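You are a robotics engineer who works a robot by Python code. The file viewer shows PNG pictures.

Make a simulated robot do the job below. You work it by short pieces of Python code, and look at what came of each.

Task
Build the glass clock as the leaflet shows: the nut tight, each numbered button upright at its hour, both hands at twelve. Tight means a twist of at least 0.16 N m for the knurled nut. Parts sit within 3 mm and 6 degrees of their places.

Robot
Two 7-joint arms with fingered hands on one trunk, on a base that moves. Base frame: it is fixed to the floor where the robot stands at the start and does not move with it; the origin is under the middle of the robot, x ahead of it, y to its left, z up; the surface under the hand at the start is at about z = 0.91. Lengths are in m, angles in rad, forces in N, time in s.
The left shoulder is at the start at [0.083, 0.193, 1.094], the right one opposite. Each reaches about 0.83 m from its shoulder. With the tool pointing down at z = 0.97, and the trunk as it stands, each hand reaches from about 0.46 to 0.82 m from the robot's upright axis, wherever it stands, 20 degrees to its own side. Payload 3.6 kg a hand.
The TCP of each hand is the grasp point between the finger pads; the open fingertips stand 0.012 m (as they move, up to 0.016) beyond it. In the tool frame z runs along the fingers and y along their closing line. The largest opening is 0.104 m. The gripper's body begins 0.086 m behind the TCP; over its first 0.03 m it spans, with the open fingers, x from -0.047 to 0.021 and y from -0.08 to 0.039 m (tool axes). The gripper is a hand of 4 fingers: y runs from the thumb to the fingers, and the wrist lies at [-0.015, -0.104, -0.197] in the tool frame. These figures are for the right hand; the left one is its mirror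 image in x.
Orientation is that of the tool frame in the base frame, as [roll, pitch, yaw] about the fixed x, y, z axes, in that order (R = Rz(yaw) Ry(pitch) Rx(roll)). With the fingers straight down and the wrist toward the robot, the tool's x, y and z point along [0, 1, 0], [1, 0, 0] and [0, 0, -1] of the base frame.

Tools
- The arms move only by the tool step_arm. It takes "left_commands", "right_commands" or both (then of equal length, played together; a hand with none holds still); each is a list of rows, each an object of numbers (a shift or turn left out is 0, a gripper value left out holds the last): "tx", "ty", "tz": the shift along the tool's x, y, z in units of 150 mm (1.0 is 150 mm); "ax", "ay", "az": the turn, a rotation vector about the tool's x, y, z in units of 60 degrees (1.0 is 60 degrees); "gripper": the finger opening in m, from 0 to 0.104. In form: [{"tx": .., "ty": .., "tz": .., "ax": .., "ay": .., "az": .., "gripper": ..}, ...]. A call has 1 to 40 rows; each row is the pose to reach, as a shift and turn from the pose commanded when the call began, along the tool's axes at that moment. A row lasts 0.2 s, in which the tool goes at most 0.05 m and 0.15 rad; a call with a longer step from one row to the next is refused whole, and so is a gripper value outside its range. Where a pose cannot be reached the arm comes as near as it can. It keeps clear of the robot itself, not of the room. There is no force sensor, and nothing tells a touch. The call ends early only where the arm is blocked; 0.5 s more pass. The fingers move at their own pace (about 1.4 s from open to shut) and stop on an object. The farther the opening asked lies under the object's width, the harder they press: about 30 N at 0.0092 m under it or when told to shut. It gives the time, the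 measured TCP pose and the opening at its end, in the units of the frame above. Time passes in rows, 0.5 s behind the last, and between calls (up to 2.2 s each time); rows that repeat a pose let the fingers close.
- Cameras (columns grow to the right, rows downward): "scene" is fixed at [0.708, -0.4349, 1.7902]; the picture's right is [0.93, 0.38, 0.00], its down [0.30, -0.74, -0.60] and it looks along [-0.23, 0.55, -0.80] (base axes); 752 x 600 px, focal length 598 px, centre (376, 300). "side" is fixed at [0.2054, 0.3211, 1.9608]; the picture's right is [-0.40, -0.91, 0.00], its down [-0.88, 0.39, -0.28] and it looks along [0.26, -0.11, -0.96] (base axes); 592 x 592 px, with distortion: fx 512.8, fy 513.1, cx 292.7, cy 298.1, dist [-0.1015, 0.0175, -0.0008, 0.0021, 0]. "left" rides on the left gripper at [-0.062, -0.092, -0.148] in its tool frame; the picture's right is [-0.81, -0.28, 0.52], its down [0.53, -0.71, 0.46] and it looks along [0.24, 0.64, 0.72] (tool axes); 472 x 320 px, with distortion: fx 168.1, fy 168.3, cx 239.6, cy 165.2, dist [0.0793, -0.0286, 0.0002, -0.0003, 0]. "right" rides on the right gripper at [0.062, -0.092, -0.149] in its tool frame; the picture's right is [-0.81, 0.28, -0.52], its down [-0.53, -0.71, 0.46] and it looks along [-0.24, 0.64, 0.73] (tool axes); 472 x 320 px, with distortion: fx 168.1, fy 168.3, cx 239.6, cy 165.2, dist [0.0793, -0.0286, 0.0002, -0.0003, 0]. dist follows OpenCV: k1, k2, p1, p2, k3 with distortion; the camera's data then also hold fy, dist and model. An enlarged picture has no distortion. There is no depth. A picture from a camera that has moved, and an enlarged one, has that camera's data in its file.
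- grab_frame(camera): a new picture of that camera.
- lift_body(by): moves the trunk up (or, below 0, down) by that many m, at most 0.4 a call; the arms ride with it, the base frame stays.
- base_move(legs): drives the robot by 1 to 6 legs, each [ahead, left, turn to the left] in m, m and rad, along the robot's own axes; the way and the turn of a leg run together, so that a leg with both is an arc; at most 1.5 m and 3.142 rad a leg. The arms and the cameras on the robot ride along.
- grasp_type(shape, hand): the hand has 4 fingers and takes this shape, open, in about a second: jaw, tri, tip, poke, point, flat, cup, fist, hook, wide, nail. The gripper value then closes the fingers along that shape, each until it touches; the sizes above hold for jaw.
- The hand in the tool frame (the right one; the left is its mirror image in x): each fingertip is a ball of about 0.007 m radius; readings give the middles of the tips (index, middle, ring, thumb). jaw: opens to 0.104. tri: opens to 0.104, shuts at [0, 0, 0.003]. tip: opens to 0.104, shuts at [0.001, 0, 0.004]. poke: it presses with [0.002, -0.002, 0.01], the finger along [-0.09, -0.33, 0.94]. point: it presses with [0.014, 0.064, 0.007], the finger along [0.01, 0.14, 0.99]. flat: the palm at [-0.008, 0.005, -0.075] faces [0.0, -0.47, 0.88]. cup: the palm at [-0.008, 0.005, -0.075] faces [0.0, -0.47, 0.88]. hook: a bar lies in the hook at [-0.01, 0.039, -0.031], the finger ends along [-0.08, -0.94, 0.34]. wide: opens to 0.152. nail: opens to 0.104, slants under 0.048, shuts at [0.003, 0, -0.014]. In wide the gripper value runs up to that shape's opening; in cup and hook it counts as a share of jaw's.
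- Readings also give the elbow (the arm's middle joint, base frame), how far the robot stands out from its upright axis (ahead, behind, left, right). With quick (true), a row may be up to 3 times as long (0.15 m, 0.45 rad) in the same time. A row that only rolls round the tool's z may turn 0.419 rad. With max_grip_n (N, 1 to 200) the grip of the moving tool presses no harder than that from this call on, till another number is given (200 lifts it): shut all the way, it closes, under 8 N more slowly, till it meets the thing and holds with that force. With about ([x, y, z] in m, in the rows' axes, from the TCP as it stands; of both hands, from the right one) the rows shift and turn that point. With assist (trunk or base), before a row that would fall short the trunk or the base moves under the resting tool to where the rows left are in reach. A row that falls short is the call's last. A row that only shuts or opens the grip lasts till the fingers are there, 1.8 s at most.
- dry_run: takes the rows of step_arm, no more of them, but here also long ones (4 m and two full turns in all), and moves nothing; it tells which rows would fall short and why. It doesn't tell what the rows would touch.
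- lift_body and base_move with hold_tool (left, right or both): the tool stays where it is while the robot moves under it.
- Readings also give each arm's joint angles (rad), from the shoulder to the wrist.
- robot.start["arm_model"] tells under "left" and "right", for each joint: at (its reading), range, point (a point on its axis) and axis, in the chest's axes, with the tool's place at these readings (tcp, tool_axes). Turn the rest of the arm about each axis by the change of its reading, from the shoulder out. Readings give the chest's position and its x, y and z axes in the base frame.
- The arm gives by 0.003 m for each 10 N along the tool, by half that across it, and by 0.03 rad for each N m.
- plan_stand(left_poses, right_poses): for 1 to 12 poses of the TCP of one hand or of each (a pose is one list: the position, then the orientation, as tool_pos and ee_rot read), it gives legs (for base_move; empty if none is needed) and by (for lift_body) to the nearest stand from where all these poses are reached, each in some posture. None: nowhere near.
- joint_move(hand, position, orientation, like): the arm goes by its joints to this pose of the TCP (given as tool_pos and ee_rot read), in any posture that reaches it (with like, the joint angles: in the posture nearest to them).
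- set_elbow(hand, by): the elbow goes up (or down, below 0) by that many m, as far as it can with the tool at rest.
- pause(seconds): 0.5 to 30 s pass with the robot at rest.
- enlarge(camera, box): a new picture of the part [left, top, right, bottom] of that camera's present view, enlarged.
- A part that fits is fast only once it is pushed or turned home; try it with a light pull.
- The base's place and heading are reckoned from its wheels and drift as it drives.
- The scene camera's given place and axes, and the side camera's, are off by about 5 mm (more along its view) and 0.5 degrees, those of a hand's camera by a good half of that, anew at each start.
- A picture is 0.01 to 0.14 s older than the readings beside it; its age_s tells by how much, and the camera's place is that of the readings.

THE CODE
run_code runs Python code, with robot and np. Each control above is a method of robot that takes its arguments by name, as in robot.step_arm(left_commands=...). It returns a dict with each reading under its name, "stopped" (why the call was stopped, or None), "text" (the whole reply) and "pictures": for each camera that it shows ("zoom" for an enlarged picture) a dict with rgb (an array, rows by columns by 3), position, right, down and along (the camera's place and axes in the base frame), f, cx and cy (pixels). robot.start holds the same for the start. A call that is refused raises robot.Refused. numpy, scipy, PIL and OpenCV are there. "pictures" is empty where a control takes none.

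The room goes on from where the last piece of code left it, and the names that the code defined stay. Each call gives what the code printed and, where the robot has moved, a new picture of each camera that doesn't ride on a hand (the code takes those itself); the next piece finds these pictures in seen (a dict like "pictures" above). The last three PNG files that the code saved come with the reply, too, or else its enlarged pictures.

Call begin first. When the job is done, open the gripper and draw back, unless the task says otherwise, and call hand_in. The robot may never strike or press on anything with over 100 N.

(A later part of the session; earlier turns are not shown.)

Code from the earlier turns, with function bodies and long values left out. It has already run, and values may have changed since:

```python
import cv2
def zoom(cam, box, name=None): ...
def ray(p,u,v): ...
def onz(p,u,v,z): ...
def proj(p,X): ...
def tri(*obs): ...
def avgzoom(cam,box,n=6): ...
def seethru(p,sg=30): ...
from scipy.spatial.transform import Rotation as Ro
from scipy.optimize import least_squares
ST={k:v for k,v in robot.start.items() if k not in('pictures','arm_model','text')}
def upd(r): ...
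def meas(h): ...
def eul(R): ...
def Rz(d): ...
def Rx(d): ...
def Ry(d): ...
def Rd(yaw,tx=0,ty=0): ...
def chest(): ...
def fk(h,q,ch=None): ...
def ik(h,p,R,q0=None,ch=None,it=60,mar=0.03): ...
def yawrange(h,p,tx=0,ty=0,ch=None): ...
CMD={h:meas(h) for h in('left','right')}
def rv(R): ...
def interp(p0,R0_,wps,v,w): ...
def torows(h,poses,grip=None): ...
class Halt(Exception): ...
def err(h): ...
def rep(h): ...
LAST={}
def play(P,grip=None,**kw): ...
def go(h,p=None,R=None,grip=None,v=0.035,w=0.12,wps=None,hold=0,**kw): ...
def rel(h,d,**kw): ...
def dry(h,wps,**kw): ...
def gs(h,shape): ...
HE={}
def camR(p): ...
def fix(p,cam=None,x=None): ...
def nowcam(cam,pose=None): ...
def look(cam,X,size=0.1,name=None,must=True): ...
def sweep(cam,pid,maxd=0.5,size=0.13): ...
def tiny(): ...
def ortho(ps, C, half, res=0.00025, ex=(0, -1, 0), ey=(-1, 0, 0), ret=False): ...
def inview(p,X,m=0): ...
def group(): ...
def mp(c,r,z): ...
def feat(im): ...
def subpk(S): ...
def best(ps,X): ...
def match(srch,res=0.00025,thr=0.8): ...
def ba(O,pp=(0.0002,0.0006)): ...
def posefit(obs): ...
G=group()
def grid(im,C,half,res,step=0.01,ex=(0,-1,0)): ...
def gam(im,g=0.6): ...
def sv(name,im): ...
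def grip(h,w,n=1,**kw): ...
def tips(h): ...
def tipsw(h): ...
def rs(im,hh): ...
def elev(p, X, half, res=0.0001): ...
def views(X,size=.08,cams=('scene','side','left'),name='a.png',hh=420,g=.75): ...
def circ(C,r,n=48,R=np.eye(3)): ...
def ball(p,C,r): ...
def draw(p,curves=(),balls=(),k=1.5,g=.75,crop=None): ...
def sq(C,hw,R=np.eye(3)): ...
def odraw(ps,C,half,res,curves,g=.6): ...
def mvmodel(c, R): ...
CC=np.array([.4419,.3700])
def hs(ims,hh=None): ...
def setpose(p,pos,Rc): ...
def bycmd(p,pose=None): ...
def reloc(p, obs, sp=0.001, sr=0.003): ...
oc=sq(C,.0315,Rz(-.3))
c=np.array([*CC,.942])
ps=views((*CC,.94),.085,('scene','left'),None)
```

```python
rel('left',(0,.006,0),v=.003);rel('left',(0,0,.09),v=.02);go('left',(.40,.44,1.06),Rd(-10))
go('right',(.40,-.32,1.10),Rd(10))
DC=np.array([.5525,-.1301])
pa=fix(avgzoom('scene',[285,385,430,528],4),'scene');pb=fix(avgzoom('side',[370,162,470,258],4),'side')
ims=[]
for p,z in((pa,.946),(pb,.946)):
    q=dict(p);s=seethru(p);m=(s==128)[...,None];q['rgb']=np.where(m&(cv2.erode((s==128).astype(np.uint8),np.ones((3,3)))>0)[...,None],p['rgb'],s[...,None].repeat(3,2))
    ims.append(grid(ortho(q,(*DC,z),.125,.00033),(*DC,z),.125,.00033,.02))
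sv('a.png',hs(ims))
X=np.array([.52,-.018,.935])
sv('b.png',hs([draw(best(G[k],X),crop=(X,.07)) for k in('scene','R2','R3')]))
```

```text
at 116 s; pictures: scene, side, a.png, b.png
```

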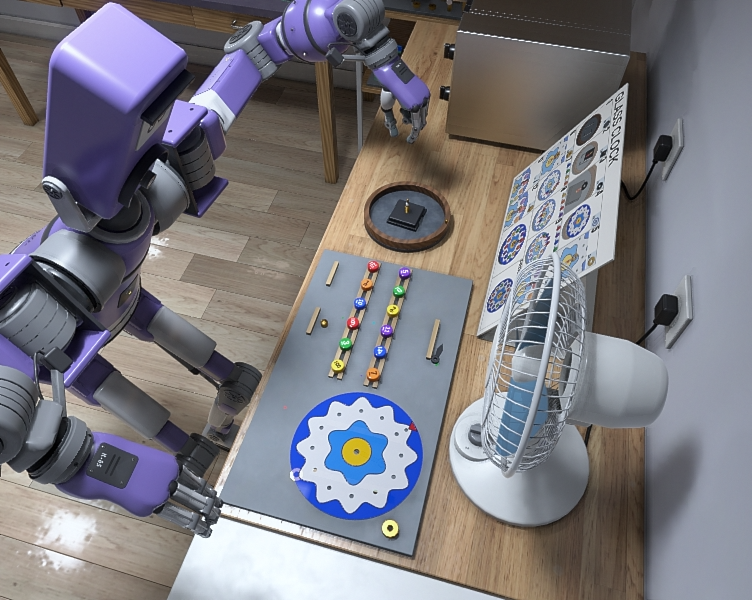

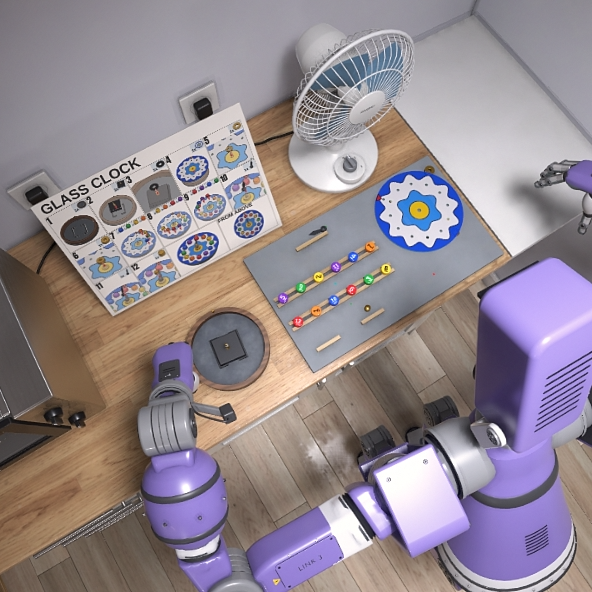

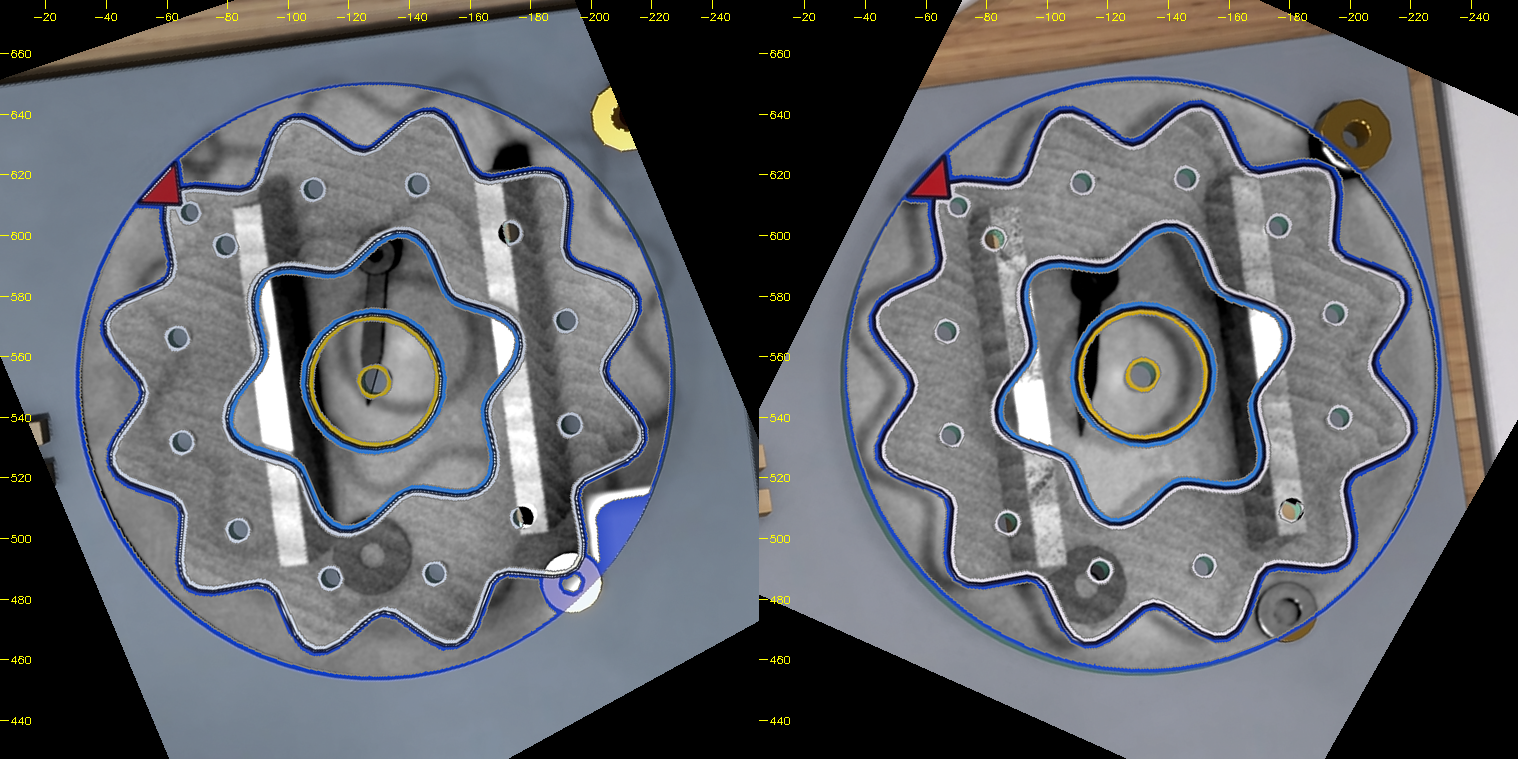

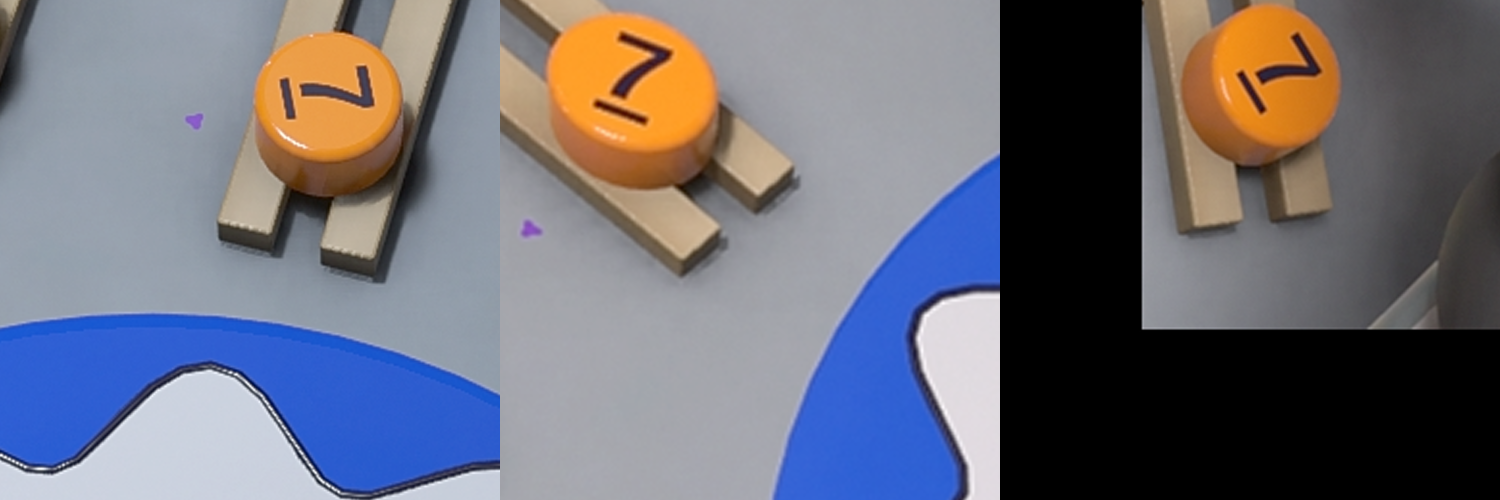

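```python
def cradle(C,psi,th=30,r=.100,w=.08,zb=None):
    # C: dial centre xy and height of the ball centres
    out={};b=w/2+.007;a=np.sqrt(r*r-b*b);ps_,t=np.radians(psi),np.radians(th)
    for h,s in(('left',1),('right',-1)):
        n=s*np.array([-np.sin(ps_),np.cos(ps_),0]);y=np.array([np.cos(ps_),np.sin(ps_),0]);z=-n*np.sin(t)-np.array([0,0,np.cos(t)])
        out[h]=(np.array(C,float)+n*a-z*.003,np.array([np.cross(y,z),y,z]).T)
    return out
def dry2(wps,**kw):
    n=10;P={h:[] for h in CMD};cur=dict(CMD)
    for wp in wps:
        for h in CMD:
            p0,R0_=cur[h];p1,R1=wp[h];r=rv(R0_.T@R1)
            P[h]+=[(p0+(p1-p0)*i/n,R0_@Ro.from_rotvec(r*i/n).as_matrix()) for i in range(1,n+1)]
        cur=wp
    t=robot.dry_run(**{h+'_commands':torows(h,P[h]) for h in P},**kw)['text']
    return ' | '.join(l for l in t.split('\n') if 'fingertips at' not in l)[:330]
home=cradle((.48,.05,1.05),0)
for nm,C,L in(('orig',(*DC,.938),(-45,-30,-15,15,30,45)),('far',(.600,-.148,.938),(-15,0,15)),('case',(*CC,.938),(-15,0,15,30,45))):
    for psi in L:
        print(nm,psi,dry2([home,cradle((C[0],C[1],1.0),psi),cradle(C,psi)]))
```

```text
orig -45 every row is in reach
orig -30 every row is in reach
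orig -15 every row is in reach
orig 15 every row is in reach
orig 30 right hand would fall short: row 20, 21, 22, 23, 24, 25, 26, 27, 28, 29, 30 (row 20: joint 7 at its end (1 is at the shoulder); short by 0.01 m and 0.017 rad; another posture of the arm reaches the last pose; with assist the robot looks for a place from which the rows are in reach)
orig 45 right hand would fall short: row 18, 19, 20, 21, 22, 23, 24, 25, 26, 27, 28, 29, 30 (row 18: joint 7 at its end (1 is at the shoulder); short by 0.008 m and 0.035 rad; another posture of the arm reaches the last pose; with assist the robot looks for a place from which the rows are in reach)
far -15 every row is in reach
far 0 every row is in reach
far 15 every row is in reach
case -15 every row is in reach
case 0 every row is in reach
case 15 every row is in reach
case 30 every row is in reach
case 45 every row is in reach
at 122 s; pictures: scene, side
```

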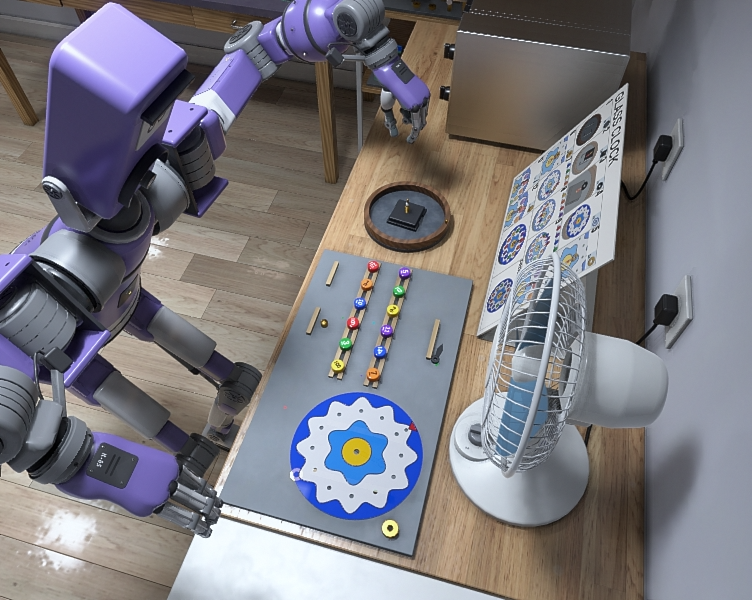

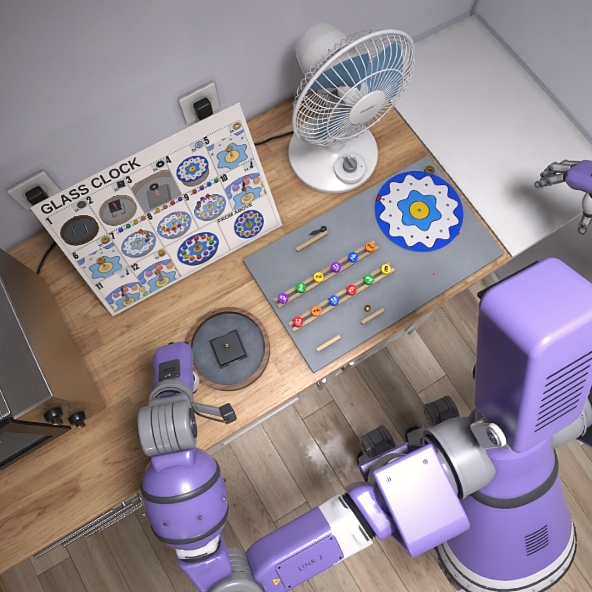

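```python
def go2(W,v=.03,w=.1,grip=None,hold=0,**kw):
    n=1
    for h in W: n=max(n,int(np.ceil(max(np.linalg.norm(W[h][0]-CMD[h][0])/v,np.linalg.norm(rv(CMD[h][1].T@W[h][1]))/w))))
    P={}
    for h in W:
        p0,R0_=CMD[h];r=rv(R0_.T@W[h][1]);P[h]=[(p0+(W[h][0]-p0)*i/n,R0_@Ro.from_rotvec(r*i/n).as_matrix()) for i in range(1,n+1)];P[h]+=[P[h][-1]]*hold
    return play(P,grip,**kw)
gs('right','tip');grip('right',.08);grip('left',.08)
go2(cradle((.50,-.06,1.03),0,r=.105));rep('left');rep('right');print(tips('left'),tips('right'));print(tipsw('left'),tipsw('right'))
ims=[];ims2=[]
for h,o in(('left','right'),('right','left')):
    X=CMD[h][0]+[0,0,.02]
    ims.append(hs([draw(look(c,X,.16),balls=tipsw(h),crop=(X,.17)) for c in(o,'scene','side')]))
sv('a.png',np.vstack(ims))
```

```text
left at [0.4983 0.0371 1.0323] err mm [-1.7  1.7 -0.3] deg [0.03 0.03 0.11] w 0.0823 q [ 2.18  0.86 -1.27  2.18  1.23 -1.23  1.55] chest z 1.1103
right at [ 0.4995 -0.154   1.0333] err mm [-0.5  1.4  0.7] deg [ 0.08 -0.18  0.14] w 0.082 q [ 2.33  1.23 -1.45  2.15 -1.65  1.03 -1.96] chest z 1.1103
[[ 0.0003  0.0465  0.0035]
 [ 0.0086 -0.004  -0.0465]
 [ 0.0248 -0.007  -0.055 ]
 [-0.0003 -0.0489  0.0031]] [[ 0.      0.0469  0.0037]
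 [-0.0091 -0.0039 -0.0464]
 [-0.0249 -0.0074 -0.055 ]
 [-0.0006 -0.0474  0.0031]]
[[0.5465 0.0339 1.0294]
 [0.496  0.0661 1.0686]
 [0.493  0.0844 1.0678]
 [0.4511 0.0336 1.0301]] [[ 0.5469 -0.1535  1.0294]
 [ 0.4961 -0.1865  1.0682]
 [ 0.4926 -0.2045  1.0678]
 [ 0.4526 -0.1544  1.0296]]
at 133 s; pictures: scene, side, a.png
```

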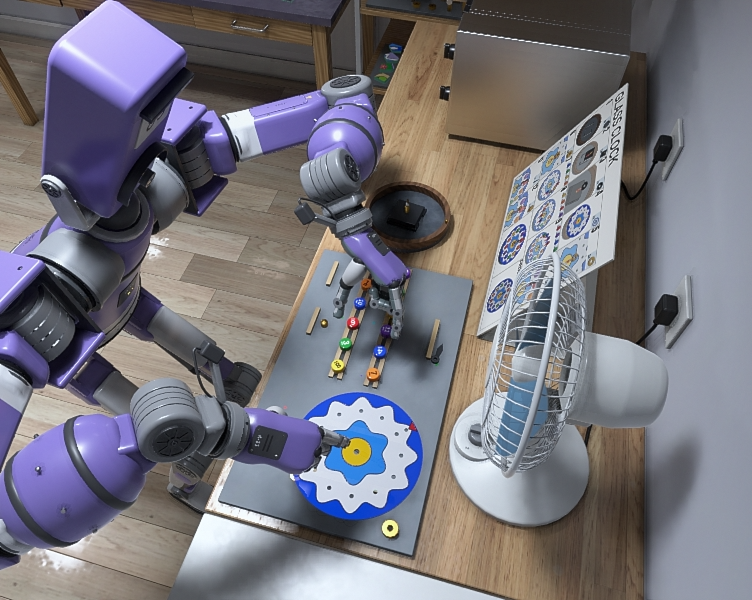

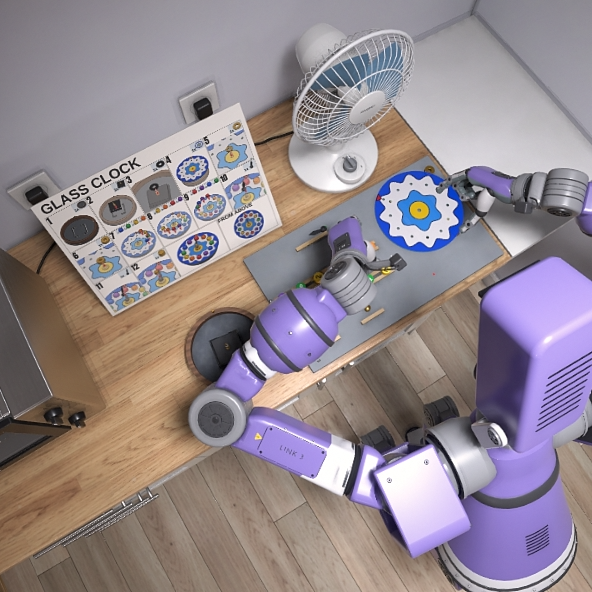

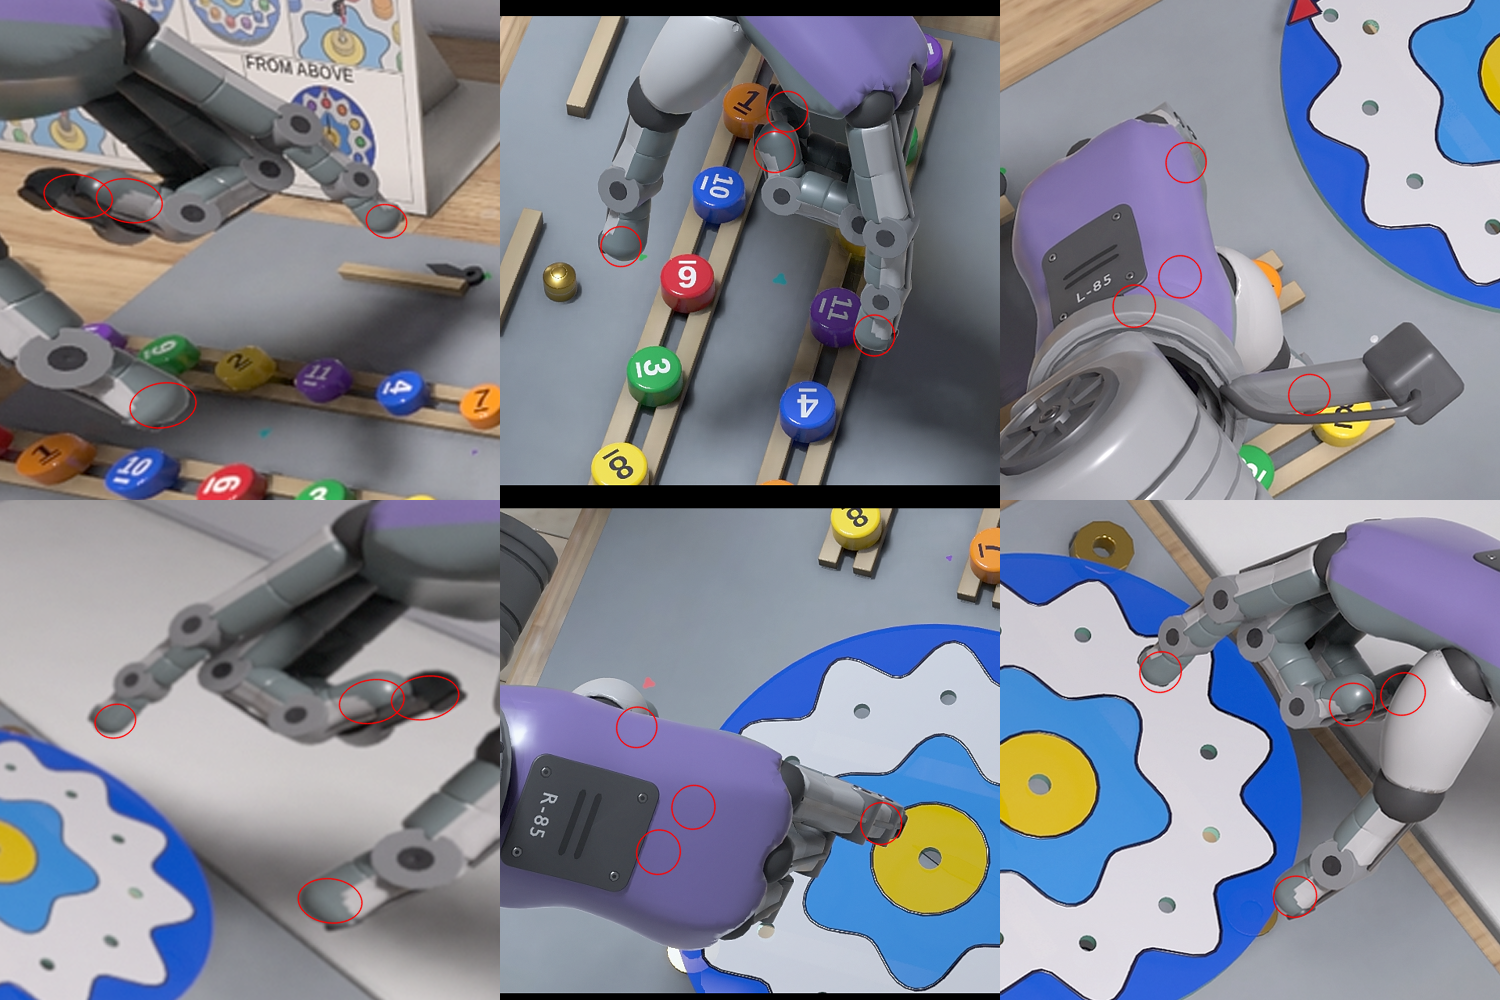

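```python
def crop(p,X,sz,n=500):
    u,v=proj(p,X)[0];r=sz/2*p['f']/((np.array(X)-p['position'])@p['along']);k=n/2/r
    M=np.array([[k,0,n/2-k*u],[0,k,n/2-k*v]]);q=dict(p)
    q.update(rgb=cv2.warpAffine(p['rgb'],M,(n,n),flags=cv2.INTER_CUBIC),f=p['f']*k,cx=p['cx']*k+M[0,2],cy=p['cy']*k+M[1,2]);return q
X=CMD['left'][0]+[0,0,.02]
qa,qb=[crop(look(c,X,.16),X,.17) for c in('right','scene')]
for n,a_,b_ in(('mid DIP',(191,213),(280,196)),('mid PIP',(270,171),(353,223)),('idx DIP',(359,178),(380,302)),('idx PIP',(299,124),(385,238)),('th IP',(66,356),(118,189)),('ring DIP',(122,229),(292,150))):
    Y,e=tri((qa,*a_),(qb,*b_));print(n,Y,'tool',(CMD['left'][1].T@(Y-CMD['left'][0])*1000).round(1),np.round(e,4))
X=np.array([.70,-.05,.94])
pa=look('scene',X,.2);pb=look('right',X,.2);pc=look('side',X,.2)
qs=[crop(p,X,.22) for p in(pa,pb,pc)]
sv('a.png',hs([draw(q,[circ((.755,-.04,.925),.093),circ((.600,-.148,.946),.0975)],k=1) for q in qs]))
```

```text
mid DIP [0.5026 0.055  1.0612] tool [  2.6   2.6 -34.6] [0.0005 0.0005]
mid PIP [0.5303 0.0538 1.0604] tool [  2.   30.3 -33.3] [0.0004 0.0004]
idx DIP [0.5475 0.0352 1.0498] tool [ -8.8  47.5 -14.8] [0.0007 0.0007]
idx PIP [0.5448 0.0448 1.0731] tool [-12.1  44.8 -39.8] [0.0006 0.0006]
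th IP [0.4488 0.0394 1.056 ] tool [ -8.3 -51.2 -22.2] [0.0003 0.0003]
ring DIP [0.4952 0.0818 1.0525] tool [ 30.2  -4.8 -40.4] [0.0018 0.0018]
at 133 s; pictures: a.png
```

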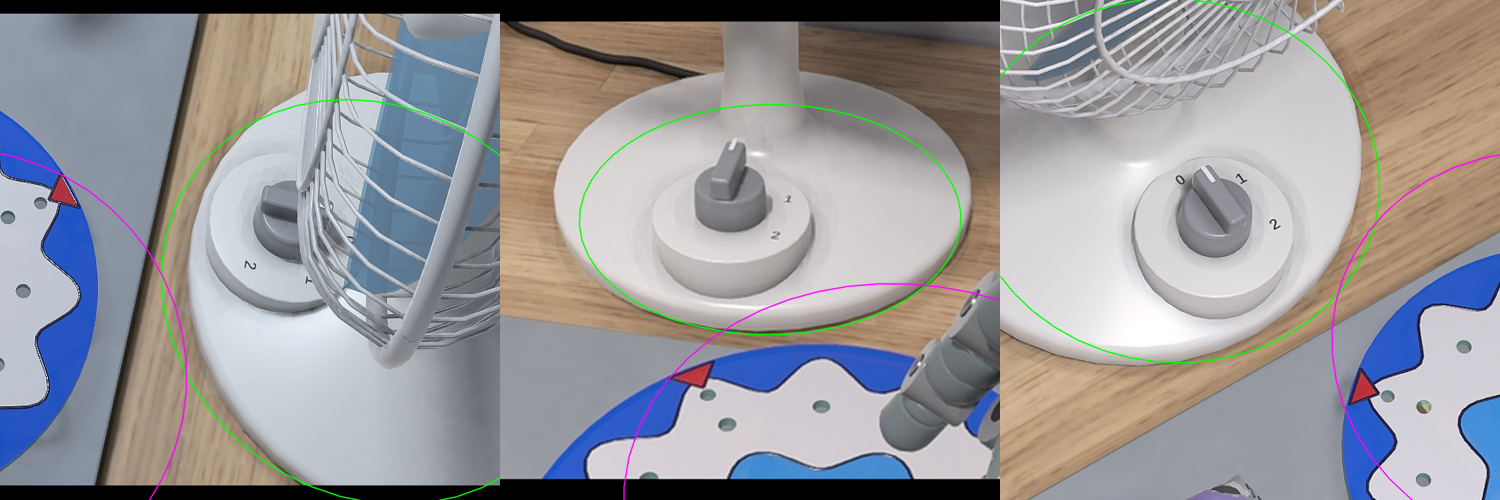

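```python
DZ=.9501
TEXR=.0002
def tex_at(p,c,R,half,res=TEXR): return ortho(p,c,half,res,ex=-R[:,1],ey=-R[:,0],ret=True)
# dial frame: x toward twelve
dial0=(np.array([*DC,DZ]),Rz(47.7))
TEX,_=tex_at(G['scene'],*dial0,.105)
g=cv2.cvtColor(TEX,cv2.COLOR_RGB2GRAY)
def blobc(im,c,r):
    y,x=np.mgrid[:im.shape[0],:im.shape[1]];m=(x-c[0])**2+(y-c[1])**2<r*r
    bg=np.median(im[m&((x-c[0])**2+(y-c[1])**2>(r-3)**2)]);w=m&(im<bg-25);return x[w].mean(),y[w].mean(),np.sqrt(w.sum()/np.pi)
n0=TEX.shape[0]//2;HP=[]
for k in range(12):
    a_=np.radians(-30*k);x,y,r_=blobc(g,(n0-.0655*np.sin(a_)/TEXR,n0-.0655*np.cos(a_)/TEXR),24);HP.append(((n0-y)*TEXR,(n0-x)*TEXR,r_*TEXR))
HP=np.array(HP);print(HP.mean(0)*1000,np.hypot(*(HP[:,:2]-HP[:,:2].mean(0)).T)*1000)
da=np.mean([(np.degrees(np.arctan2(p[1]-HP[:,1].mean(),p[0]-HP[:,0].mean()))+30*k+180)%360-180 for k,p in enumerate(HP)]);print(da)
dial0=(dial0[0]+dial0[1]@np.r_[HP[:,:2].mean(0),0],Rz(47.7+da));print(dial0[0],47.7+da)
TEX,_=tex_at(G['scene'],*dial0,.105)
DP=[(r_*np.cos(np.radians(a_)),r_*np.sin(np.radians(a_))) for r_,L in((.048,range(0,360,60)),(.036,range(30,360,60)),(.086,range(0,360,30)),(.076,range(15,360,30))) for a_ in L]+[(.02,0),(-.02,0),(0,.02),(0,-.02)]
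def dobs(p,pose,srch=.004,hf=.008,thr=.8):
    c,R=pose;I,ok=tex_at(p,c,R,.105+srch);F=feat(I);FT=feat(TEX);n=TEX.shape[0]//2;m=I.shape[0]//2;k=int(hf/TEXR);s=int(srch/TEXR);out=[]
    for x,y in DP:
        r_,c_=int(round(-x/TEXR)),int(round(-y/TEXR))
        if not ok[m+r_-k:m+r_+k+1,m+c_-k:m+c_+k+1].all(): continue
        S=cv2.matchTemplate(F[m+r_-k-s:m+r_+k+s+1,m+c_-k-s:m+c_+k+s+1],FT[n+r_-k:n+r_+k+1,n+c_-k:n+c_+k+1],cv2.TM_CCOEFF_NORMED);u,v,mx=subpk(S)
        if mx<thr: continue
        Y=c+R@np.array([-(r_+v-s)*TEXR,-(c_+u-s)*TEXR,0]);out.append((np.array([-r_*TEXR,-c_*TEXR,0]),*proj(p,Y)[0]))
    return out
def dialfit(pics,pose,srch=.006,flat=False):
    for it in range(2):
        OB=[(p,dobs(p,pose,srch if it==0 else .002)) for p in pics];OB=[(p,o) for p,o in OB if len(o)>=3];c0,R0_=pose
        def mk(x): return c0+x[:3],Ro.from_rotvec(x[3:]).as_matrix()@R0_
        def f(x):
            c,R=mk(x);e=[]
            for p,o in OB:
                X=c+np.array([a[0] for a in o])@R.T;sc_=np.linalg.norm(c-p['position'])/p['f']/.0001
                e.append(((proj(p,X)-np.array([a[1:] for a in o]))*sc_).ravel()*(.15 if p['cam'] in HE and 'corr' not in p else 1))
            return np.r_[np.concatenate(e),x[:3]/.01,(x[2:5]*1e5 if flat else [])]
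        s=least_squares(f,np.zeros(6),x_scale=.001,loss='soft_l1');pose=mk(s.x)
    print('dial',(pose[0]*1000).round(1),'rpy',np.degrees(eul(pose[1])).round(2),'n',[(p['cam'],len(o)) for p,o in OB],'res',np.median(np.abs(s.fun)).round(2)*.1)
    return pose
def dial(pose,cams=('scene','side'),**kw):
    pics=[look(c,pose[0],.2) for c in cams];LAST['pics']=pics
    return dialfit(pics,pose,**kw)
TH=32;ZB=.9375
go2(cradle((*DC,.99),8,TH,r=.110));go2(cradle((*DC,ZB+.012),8,TH,r=.110),v=.012);rep('left');rep('right')
D=dial(dial0)
ims=[draw(look(c,X,.15),balls=np.vstack([tipsw('left'),tipsw('right')]),crop=(X,.16)) for c,X in(('right',CMD['left'][0]),('left',CMD['right'][0]),('scene',CMD['left'][0]))]
sv('a.png',hs(ims))
```

```text
[0.2857 0.0348 3.2176] [66.1254 66.1404 66.1319 66.5906 66.0745 66.0588 65.9657 66.1658 66.1895 66.1807 66.1315 66.1158]
-0.17610663127734227
[ 0.5527 -0.1299  0.9501] 47.52389336872266
left at [ 0.5378 -0.0288  0.9511] err mm [-0.6  1.2 -0.9] deg [-0.05  0.12 -0.22] w 0.0823 q [ 2.03  0.62 -1.41  2.06  0.85 -1.24  1.84] chest z 1.1121
right at [ 0.566  -0.2297  0.9526] err mm [-0.6  0.5  0.6] deg [ 0.39 -0.12 -0.08] w 0.082 q [ 2.09  1.23 -1.48  1.74 -1.33  0.82 -2.67] chest z 1.1121
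dial [ 552.6 -129.9  950.2] rpy [ 0.02  0.11 47.54] n [('scene', 40), ('side', 35)] res 0.028999999999999998
at 136 s; pictures: scene, side, a.png
```

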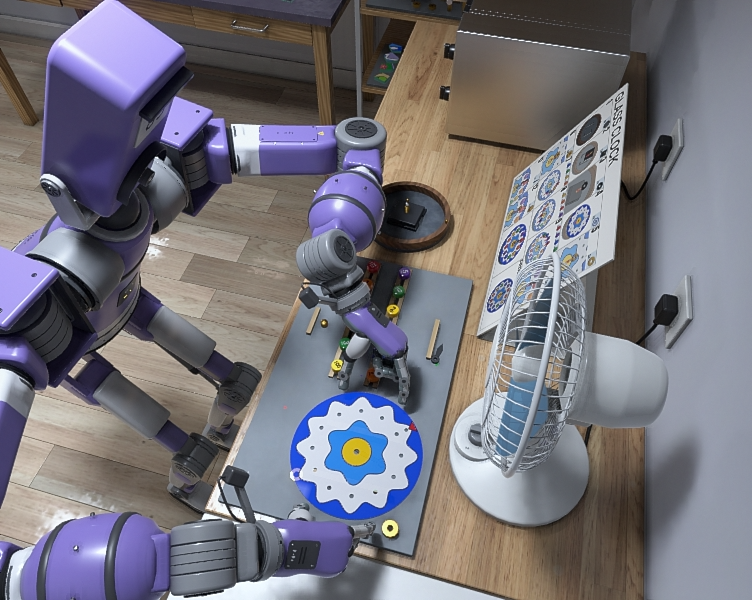

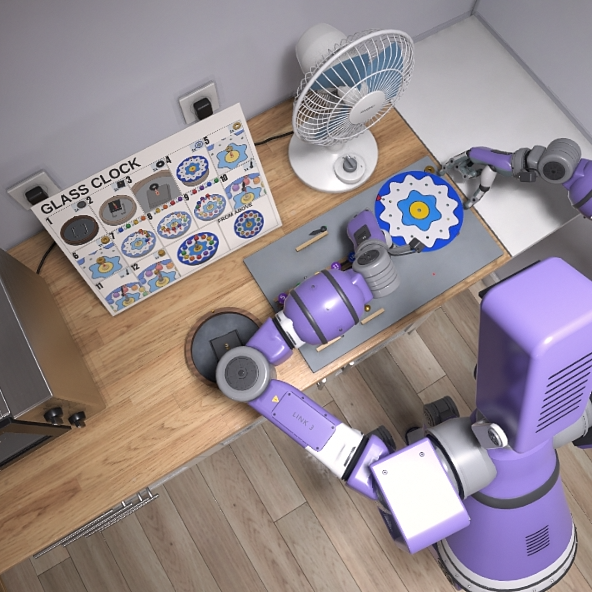

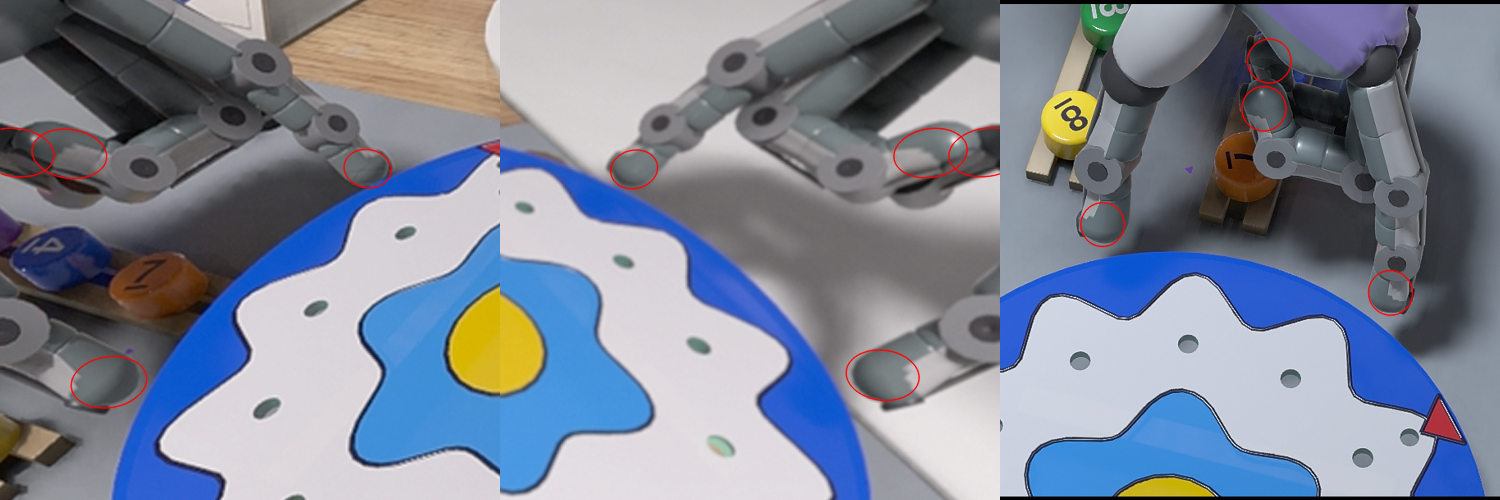

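```python
DC=dial0[0][:2].copy()
def st2():
    for h in('left','right'):
        e,a=err(h);print('  ',h,'err',e.round(1),a.round(2),'tips',(tips(h)[[0,3]]*1000).round(1).tolist(),ST[h+'_grip_width'])
go2(cradle((*DC,ZB),8,TH,r=.110),v=.004);st2()
for r_ in(.103,.101,.0995,.098):
    go2(cradle((*DC,ZB),8,TH,r=r_),v=.002);print(r_);st2();D=dial(D)
ims=[draw(look(c,X,.15),balls=np.vstack([tipsw('left'),tipsw('right')]),crop=(X,.16)) for c,X in(('right',CMD['left'][0]),('left',CMD['right'][0]),('scene',CMD['left'][0]))]
sv('a.png',hs(ims))
```

```text
left err [-0.   1.6  0.2] [-0.05  0.12 -0.22] tips [[0.3, 46.5, 3.5], [-0.3, -48.9, 3.1]] 0.0823
   right err [-1.   0.8  1.1] [ 0.39 -0.12 -0.08] tips [[0.0, 46.9, 3.7], [-0.6, -47.4, 3.1]] 0.082
0.103
   left err [-0.1  1.8  0.4] [-0.06  0.22 -0.11] tips [[0.3, 46.5, 3.5], [-0.3, -48.9, 3.1]] 0.0823
   right err [-0.3  0.6  0.3] [ 0.39 -0.12 -0.08] tips [[0.0, 46.9, 3.7], [-0.6, -47.4, 3.1]] 0.082
dial [ 552.7 -129.8  950.2] rpy [ 0.07  0.08 47.55] n [('scene', 40), ('side', 35)] res 0.049
0.101
   left err [ 0.1  2.8 -1.7] [ 0.05  0.23 -0.11] tips [[-0.4, 41.2, 4.8], [1.8, -43.4, 3.8]] 0.0799
   right err [ 0.5 -0.1 -0.7] [ 0.28 -0.14 -0.13] tips [[0.8, 42.9, 4.7], [-1.8, -43.2, 3.5]] 0.0785
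dial [ 552.3 -129.6  950.4] rpy [ 0.09  0.41 47.23] n [('scene', 40), ('side', 34)] res 0.051000000000000004
0.0995
   left err [-0.3  2.5 -0.9] [ 0.05  0.23 -0.22] tips [[0.9, 43.9, 5.5], [2.0, -45.6, 2.3]] 0.0806
   right err [ 0.4  0.6 -0.5] [ 0.28 -0.14 -0.08] tips [[-1.3, 45.0, 4.3], [-2.4, -45.2, 2.7]] 0.0795
dial [ 550.2 -129.9  950.5] rpy [ 0.31  0.29 47.69] n [('scene', 39), ('side', 35)] res 0.025
0.098
   left err [-1.6  2.3 -0.3] [ 0.05  0.23 -0.22] tips [[1.0, 43.6, 3.8], [2.0, -45.6, 2.3]] 0.0784
   right err [ 1.3 -1.8  0.4] [ 0.28 -0.14 -0.08] tips [[-1.4, 46.2, 4.6], [-4.8, -47.1, 3.1]] 0.0796
dial [ 549.3 -130.6  951.4] rpy [ 0.54  0.22 48.04] n [('scene', 39), ('side', 35)] res 0.064
at 140 s; pictures: scene, side, a.png
```

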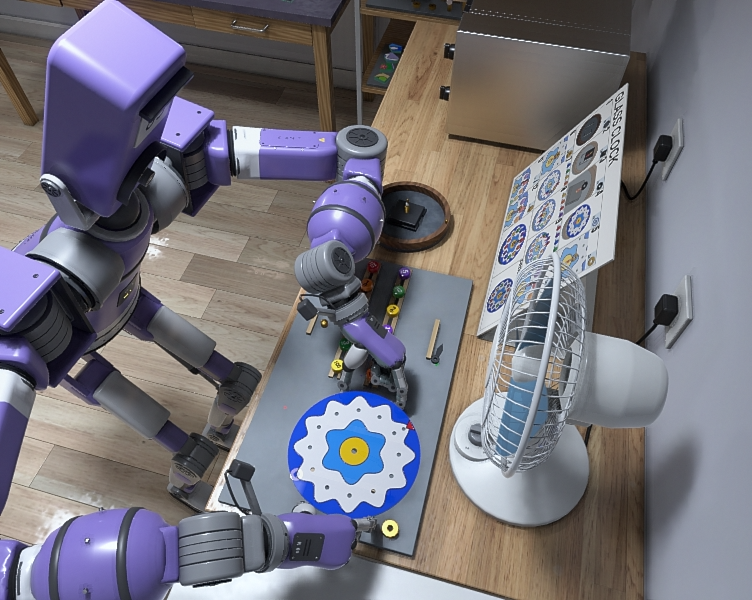

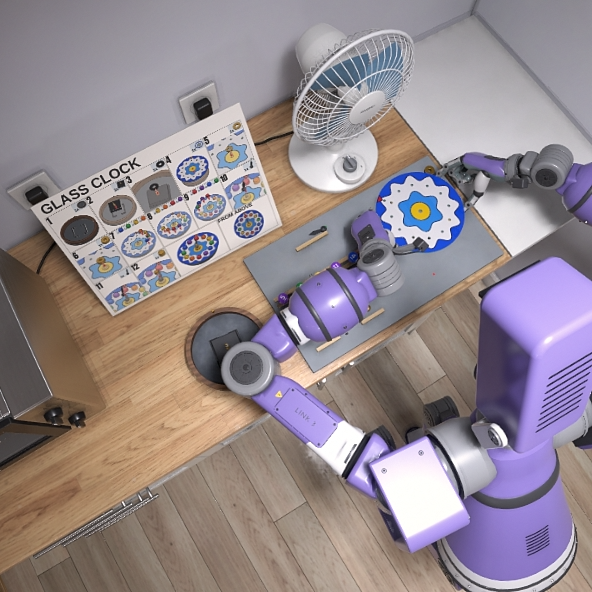

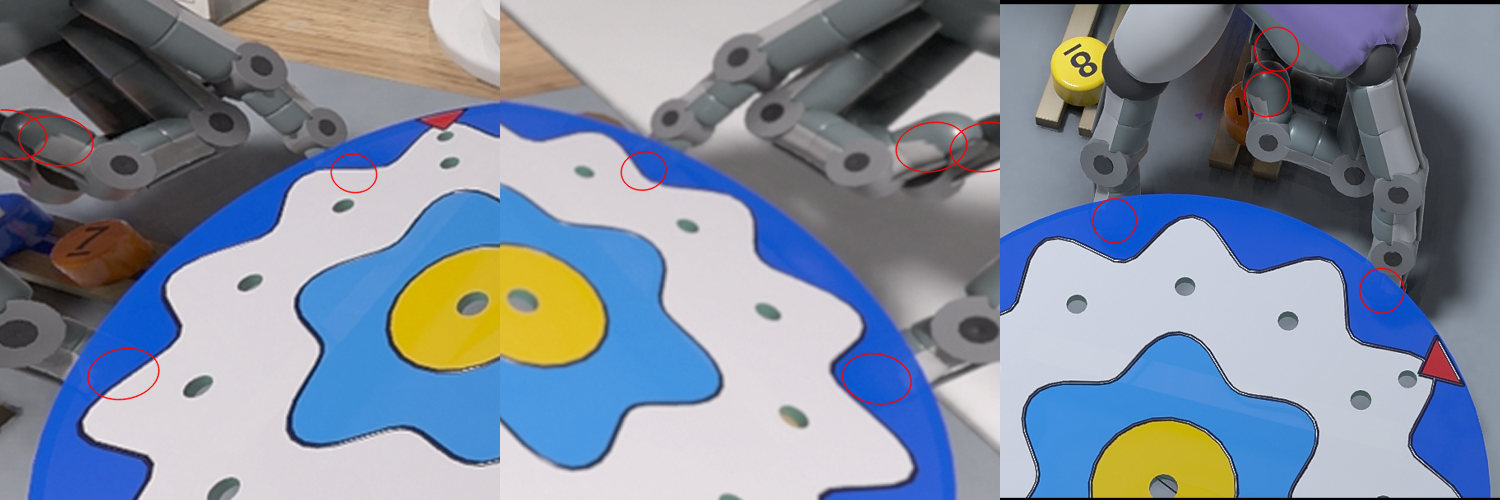

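```python
go2(cradle((*DC,ZB+.006),8,TH,r=.098),v=.002);st2();D=dial((D[0]+[0,0,.005],D[1]))
upd(robot.pause(seconds=3));st2();D=dial(D);tiny()
```

```text
left err [-0.4  3.9 -1.9] [ 0.05  0.23 -0.22] tips [[0.1, 44.4, 3.9], [2.9, -45.6, 1.9]] 0.0749
   right err [-0.3 -1.4 -1.1] [ 0.28 -0.14 -0.08] tips [[-1.4, 46.2, 4.6], [-3.2, -46.7, 3.8]] 0.0795
dial [ 549.  -130.2  956.6] rpy [ 0.79  0.44 48.03] n [('scene', 39), ('side', 35)] res 0.028999999999999998
   left err [-0.4  3.9 -1.8] [ 0.17  0.25 -0.28] tips [[0.2, 46.0, 4.1], [3.6, -46.9, 3.0]] 0.0785
   right err [-0.3 -1.3 -1.1] [ 0.28 -0.14  0.04] tips [[-1.4, 46.2, 4.6], [-3.2, -46.7, 3.8]] 0.0795
dial [ 548.5 -130.2  956.4] rpy [ 0.55  0.45 48.3 ] n [('scene', 39), ('side', 35)] res 0.026000000000000002
at 144 s; pictures: scene, side, t.png
```

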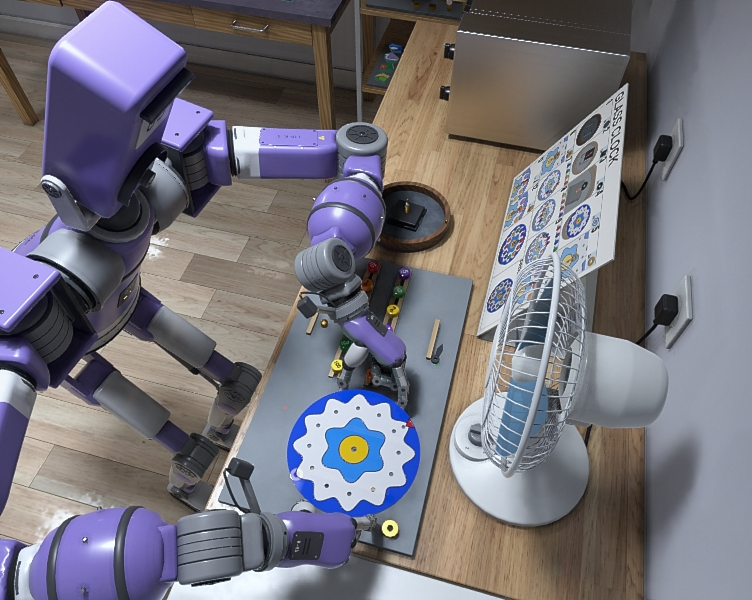

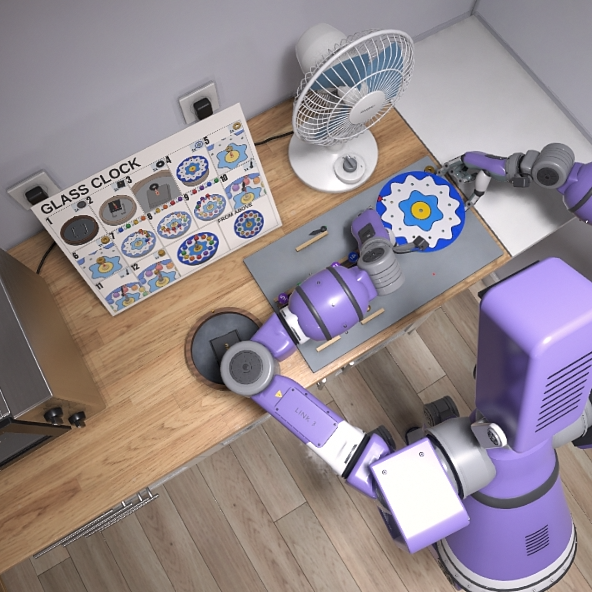

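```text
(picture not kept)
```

```python
CR=dict(C=np.array([*DC,ZB+.006]),psi=8.,r=.098)
def carry(C=None,psi=None,r=None,v=.006,w=2.,ease=True):
    C0,p0,r0=CR['C'],CR['psi'],CR['r'];C=C0 if C is None else np.array(C,float);psi=p0 if psi is None else psi;r=r0 if r is None else r
    n=int(max(2,np.ceil(max(np.linalg.norm(C-C0)/v,abs(psi-p0)/w,abs(r-r0)/.002))));P={h:[] for h in CMD}
    for i in range(1,n+1):
        s=i/n;s=(1-np.cos(np.pi*s))/2 if ease else s
        W=cradle(C0+(C-C0)*s,p0+(psi-p0)*s,TH,r=r0+(r-r0)*s)
        for h in W:P[h].append(W[h])
    play(P);CR.update(C=C,psi=psi,r=r)
    return C0,p0
def dpred(D,old):
    C0,p0=old;Rr=Rz(CR['psi']-p0);return CR['C']+Rr@(D[0]-C0),Rr@D[1]
o=carry((*DC,ZB+.009));D=dpred(D,o)
o=carry(psi=-12);D=dial(dpred(D,o));st2()
o=carry((DC[0]-.004,DC[1]-.002,ZB+.009),psi=-37);D=dial(dpred(D,o));st2();tiny()
```

```text
dial [ 548.9 -128.3  959.9] rpy [ 0.62  0.74 28.37] n [('scene', 40), ('side', 36)] res 0.026000000000000002
   left err [ 0.3  2.9 -1.3] [ 0.25 -0.08  0.05] tips [[0.2, 46.0, 4.1], [3.6, -48.0, 3.7]] 0.0788
   right err [-0.4  0.3 -0.1] [-0.06  0.14  0.12] tips [[-1.1, 47.2, 4.3], [-3.2, -46.7, 3.8]] 0.0801
dial [ 546.  -130.   960.5] rpy [1.46 0.75 2.7 ] n [('scene', 40), ('side', 38)] res 0.038000000000000006
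   left err [ 0.5  1.8 -0. ] [-0.08 -0.16  0.28] tips [[0.1, 46.0, 5.8], [4.0, -46.7, 2.8]] 0.0821
   right err [-1.7 -0.4 -1.5] [-0.01  0.04  0.19] tips [[-1.1, 47.2, 4.3], [-2.4, -47.6, 2.2]] 0.0802
at 151 s; pictures: scene, side, t.png
```

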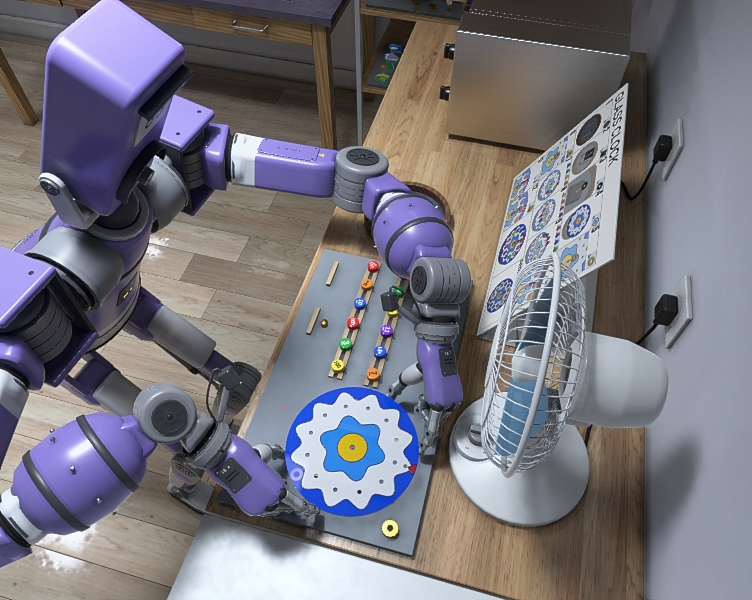

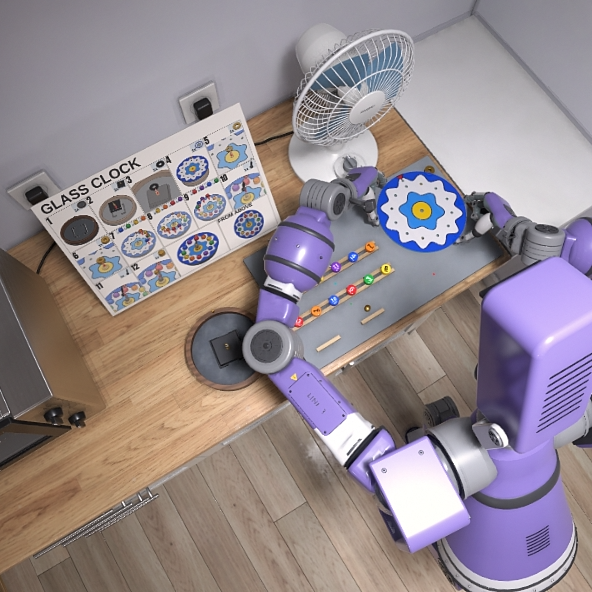

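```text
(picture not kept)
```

```python
o=carry((*CR['C'][:2],ZB),v=.002);D=dial(dpred(D,o))
carry(r=.111,ease=False);D=dial(D);st2()
carry((*CR['C'][:2],.965),v=.008)
carry((*D[0][:2],.965),psi=8,w=5);grip('left',.08);grip('right',.08);st2()
D=dial(D);tiny()
```

```text
dial [ 544.5 -127.5  953.2] rpy [2.58 0.79 4.24] n [('scene', 40), ('side', 38)] res 0.034
dial [ 545.7 -128.4  950.2] rpy [0.01 0.11 4.96] n [('scene', 40), ('side', 38)] res 0.06
   left err [-1.3 -0.4 -1.2] [-0.08  0.04  0.18] tips [[0.2, 47.2, 3.6], [-0.5, -48.9, 3.0]] 0.0803
   right err [-1.8  0.7  0.9] [-0.02 -0.08 -0.11] tips [[-1.1, 47.2, 3.1], [0.3, -48.0, 3.5]] 0.0831
   left err [-0.9  1.4 -0.4] [ 0.1  -0.06 -0.03] tips [[0.2, 47.2, 3.6], [-0.5, -48.9, 3.0]] 0.0803
   right err [0.2 1.2 0.1] [ 0.09 -0.02 -0.21] tips [[-1.1, 47.2, 3.1], [0.3, -48.0, 3.5]] 0.0834
dial [ 545.7 -128.5  950.1] rpy [-0.04  0.07  4.96] n [('scene', 40), ('side', 36)] res 0.028000000000000004
at 158 s; pictures: scene, side, t.png
```

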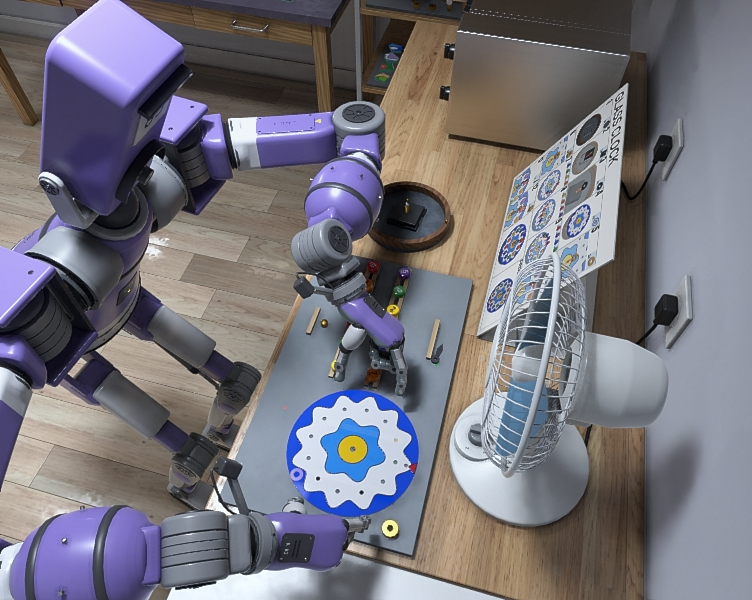

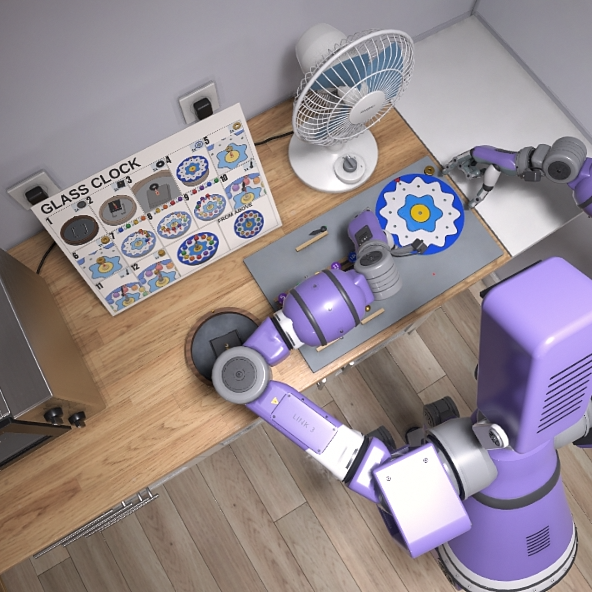

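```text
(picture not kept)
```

```python
carry((*D[0][:2],ZB),v=.004);carry(r=.102,ease=False);carry(r=.099,ease=False);D=dial(D);st2()
o=carry((*CR['C'][:2],ZB+.012),v=.003);D=dial(dpred(D,o))
assert D[0][2]>.958
d=np.array([.600,-.147])-D[0][:2]
o=carry((*(CR['C'][:2]+d),ZB+.012),v=.006);D=dial(dpred(D,o));st2();tiny()
```

```text
dial [ 545.5 -127.7  950.3] rpy [-0.32  0.06  4.96] n [('scene', 40), ('side', 36)] res 0.028000000000000004
   left err [ 0.6  3.3 -1.3] [ 0.1  -0.06  0.08] tips [[1.1, 46.1, 3.8], [2.3, -48.7, 3.0]] 0.0796
   right err [-0.4  0.6 -0.4] [-0.05  0.17 -0.32] tips [[0.5, 47.6, 3.9], [-0.8, -48.3, 3.0]] 0.0758
dial [ 545.5 -127.5  962. ] rpy [-0.11  0.18  4.57] n [('scene', 40), ('side', 35)] res 0.054000000000000006
dial [ 599.9 -147.   963.1] rpy [0.34 0.41 4.49] n [('scene', 40), ('side', 33)] res 0.047
   left err [-0.7  3.7 -1. ] [ 0.21 -0.05 -0.03] tips [[0.4, 46.2, 4.1], [0.5, -47.9, 3.5]] 0.0779
   right err [-0.2 -0.1 -1. ] [-0.04  0.07 -0.38] tips [[0.5, 47.0, 3.8], [-0.2, -47.9, 3.6]] 0.0839
at 166 s; pictures: scene, side, t.png
```

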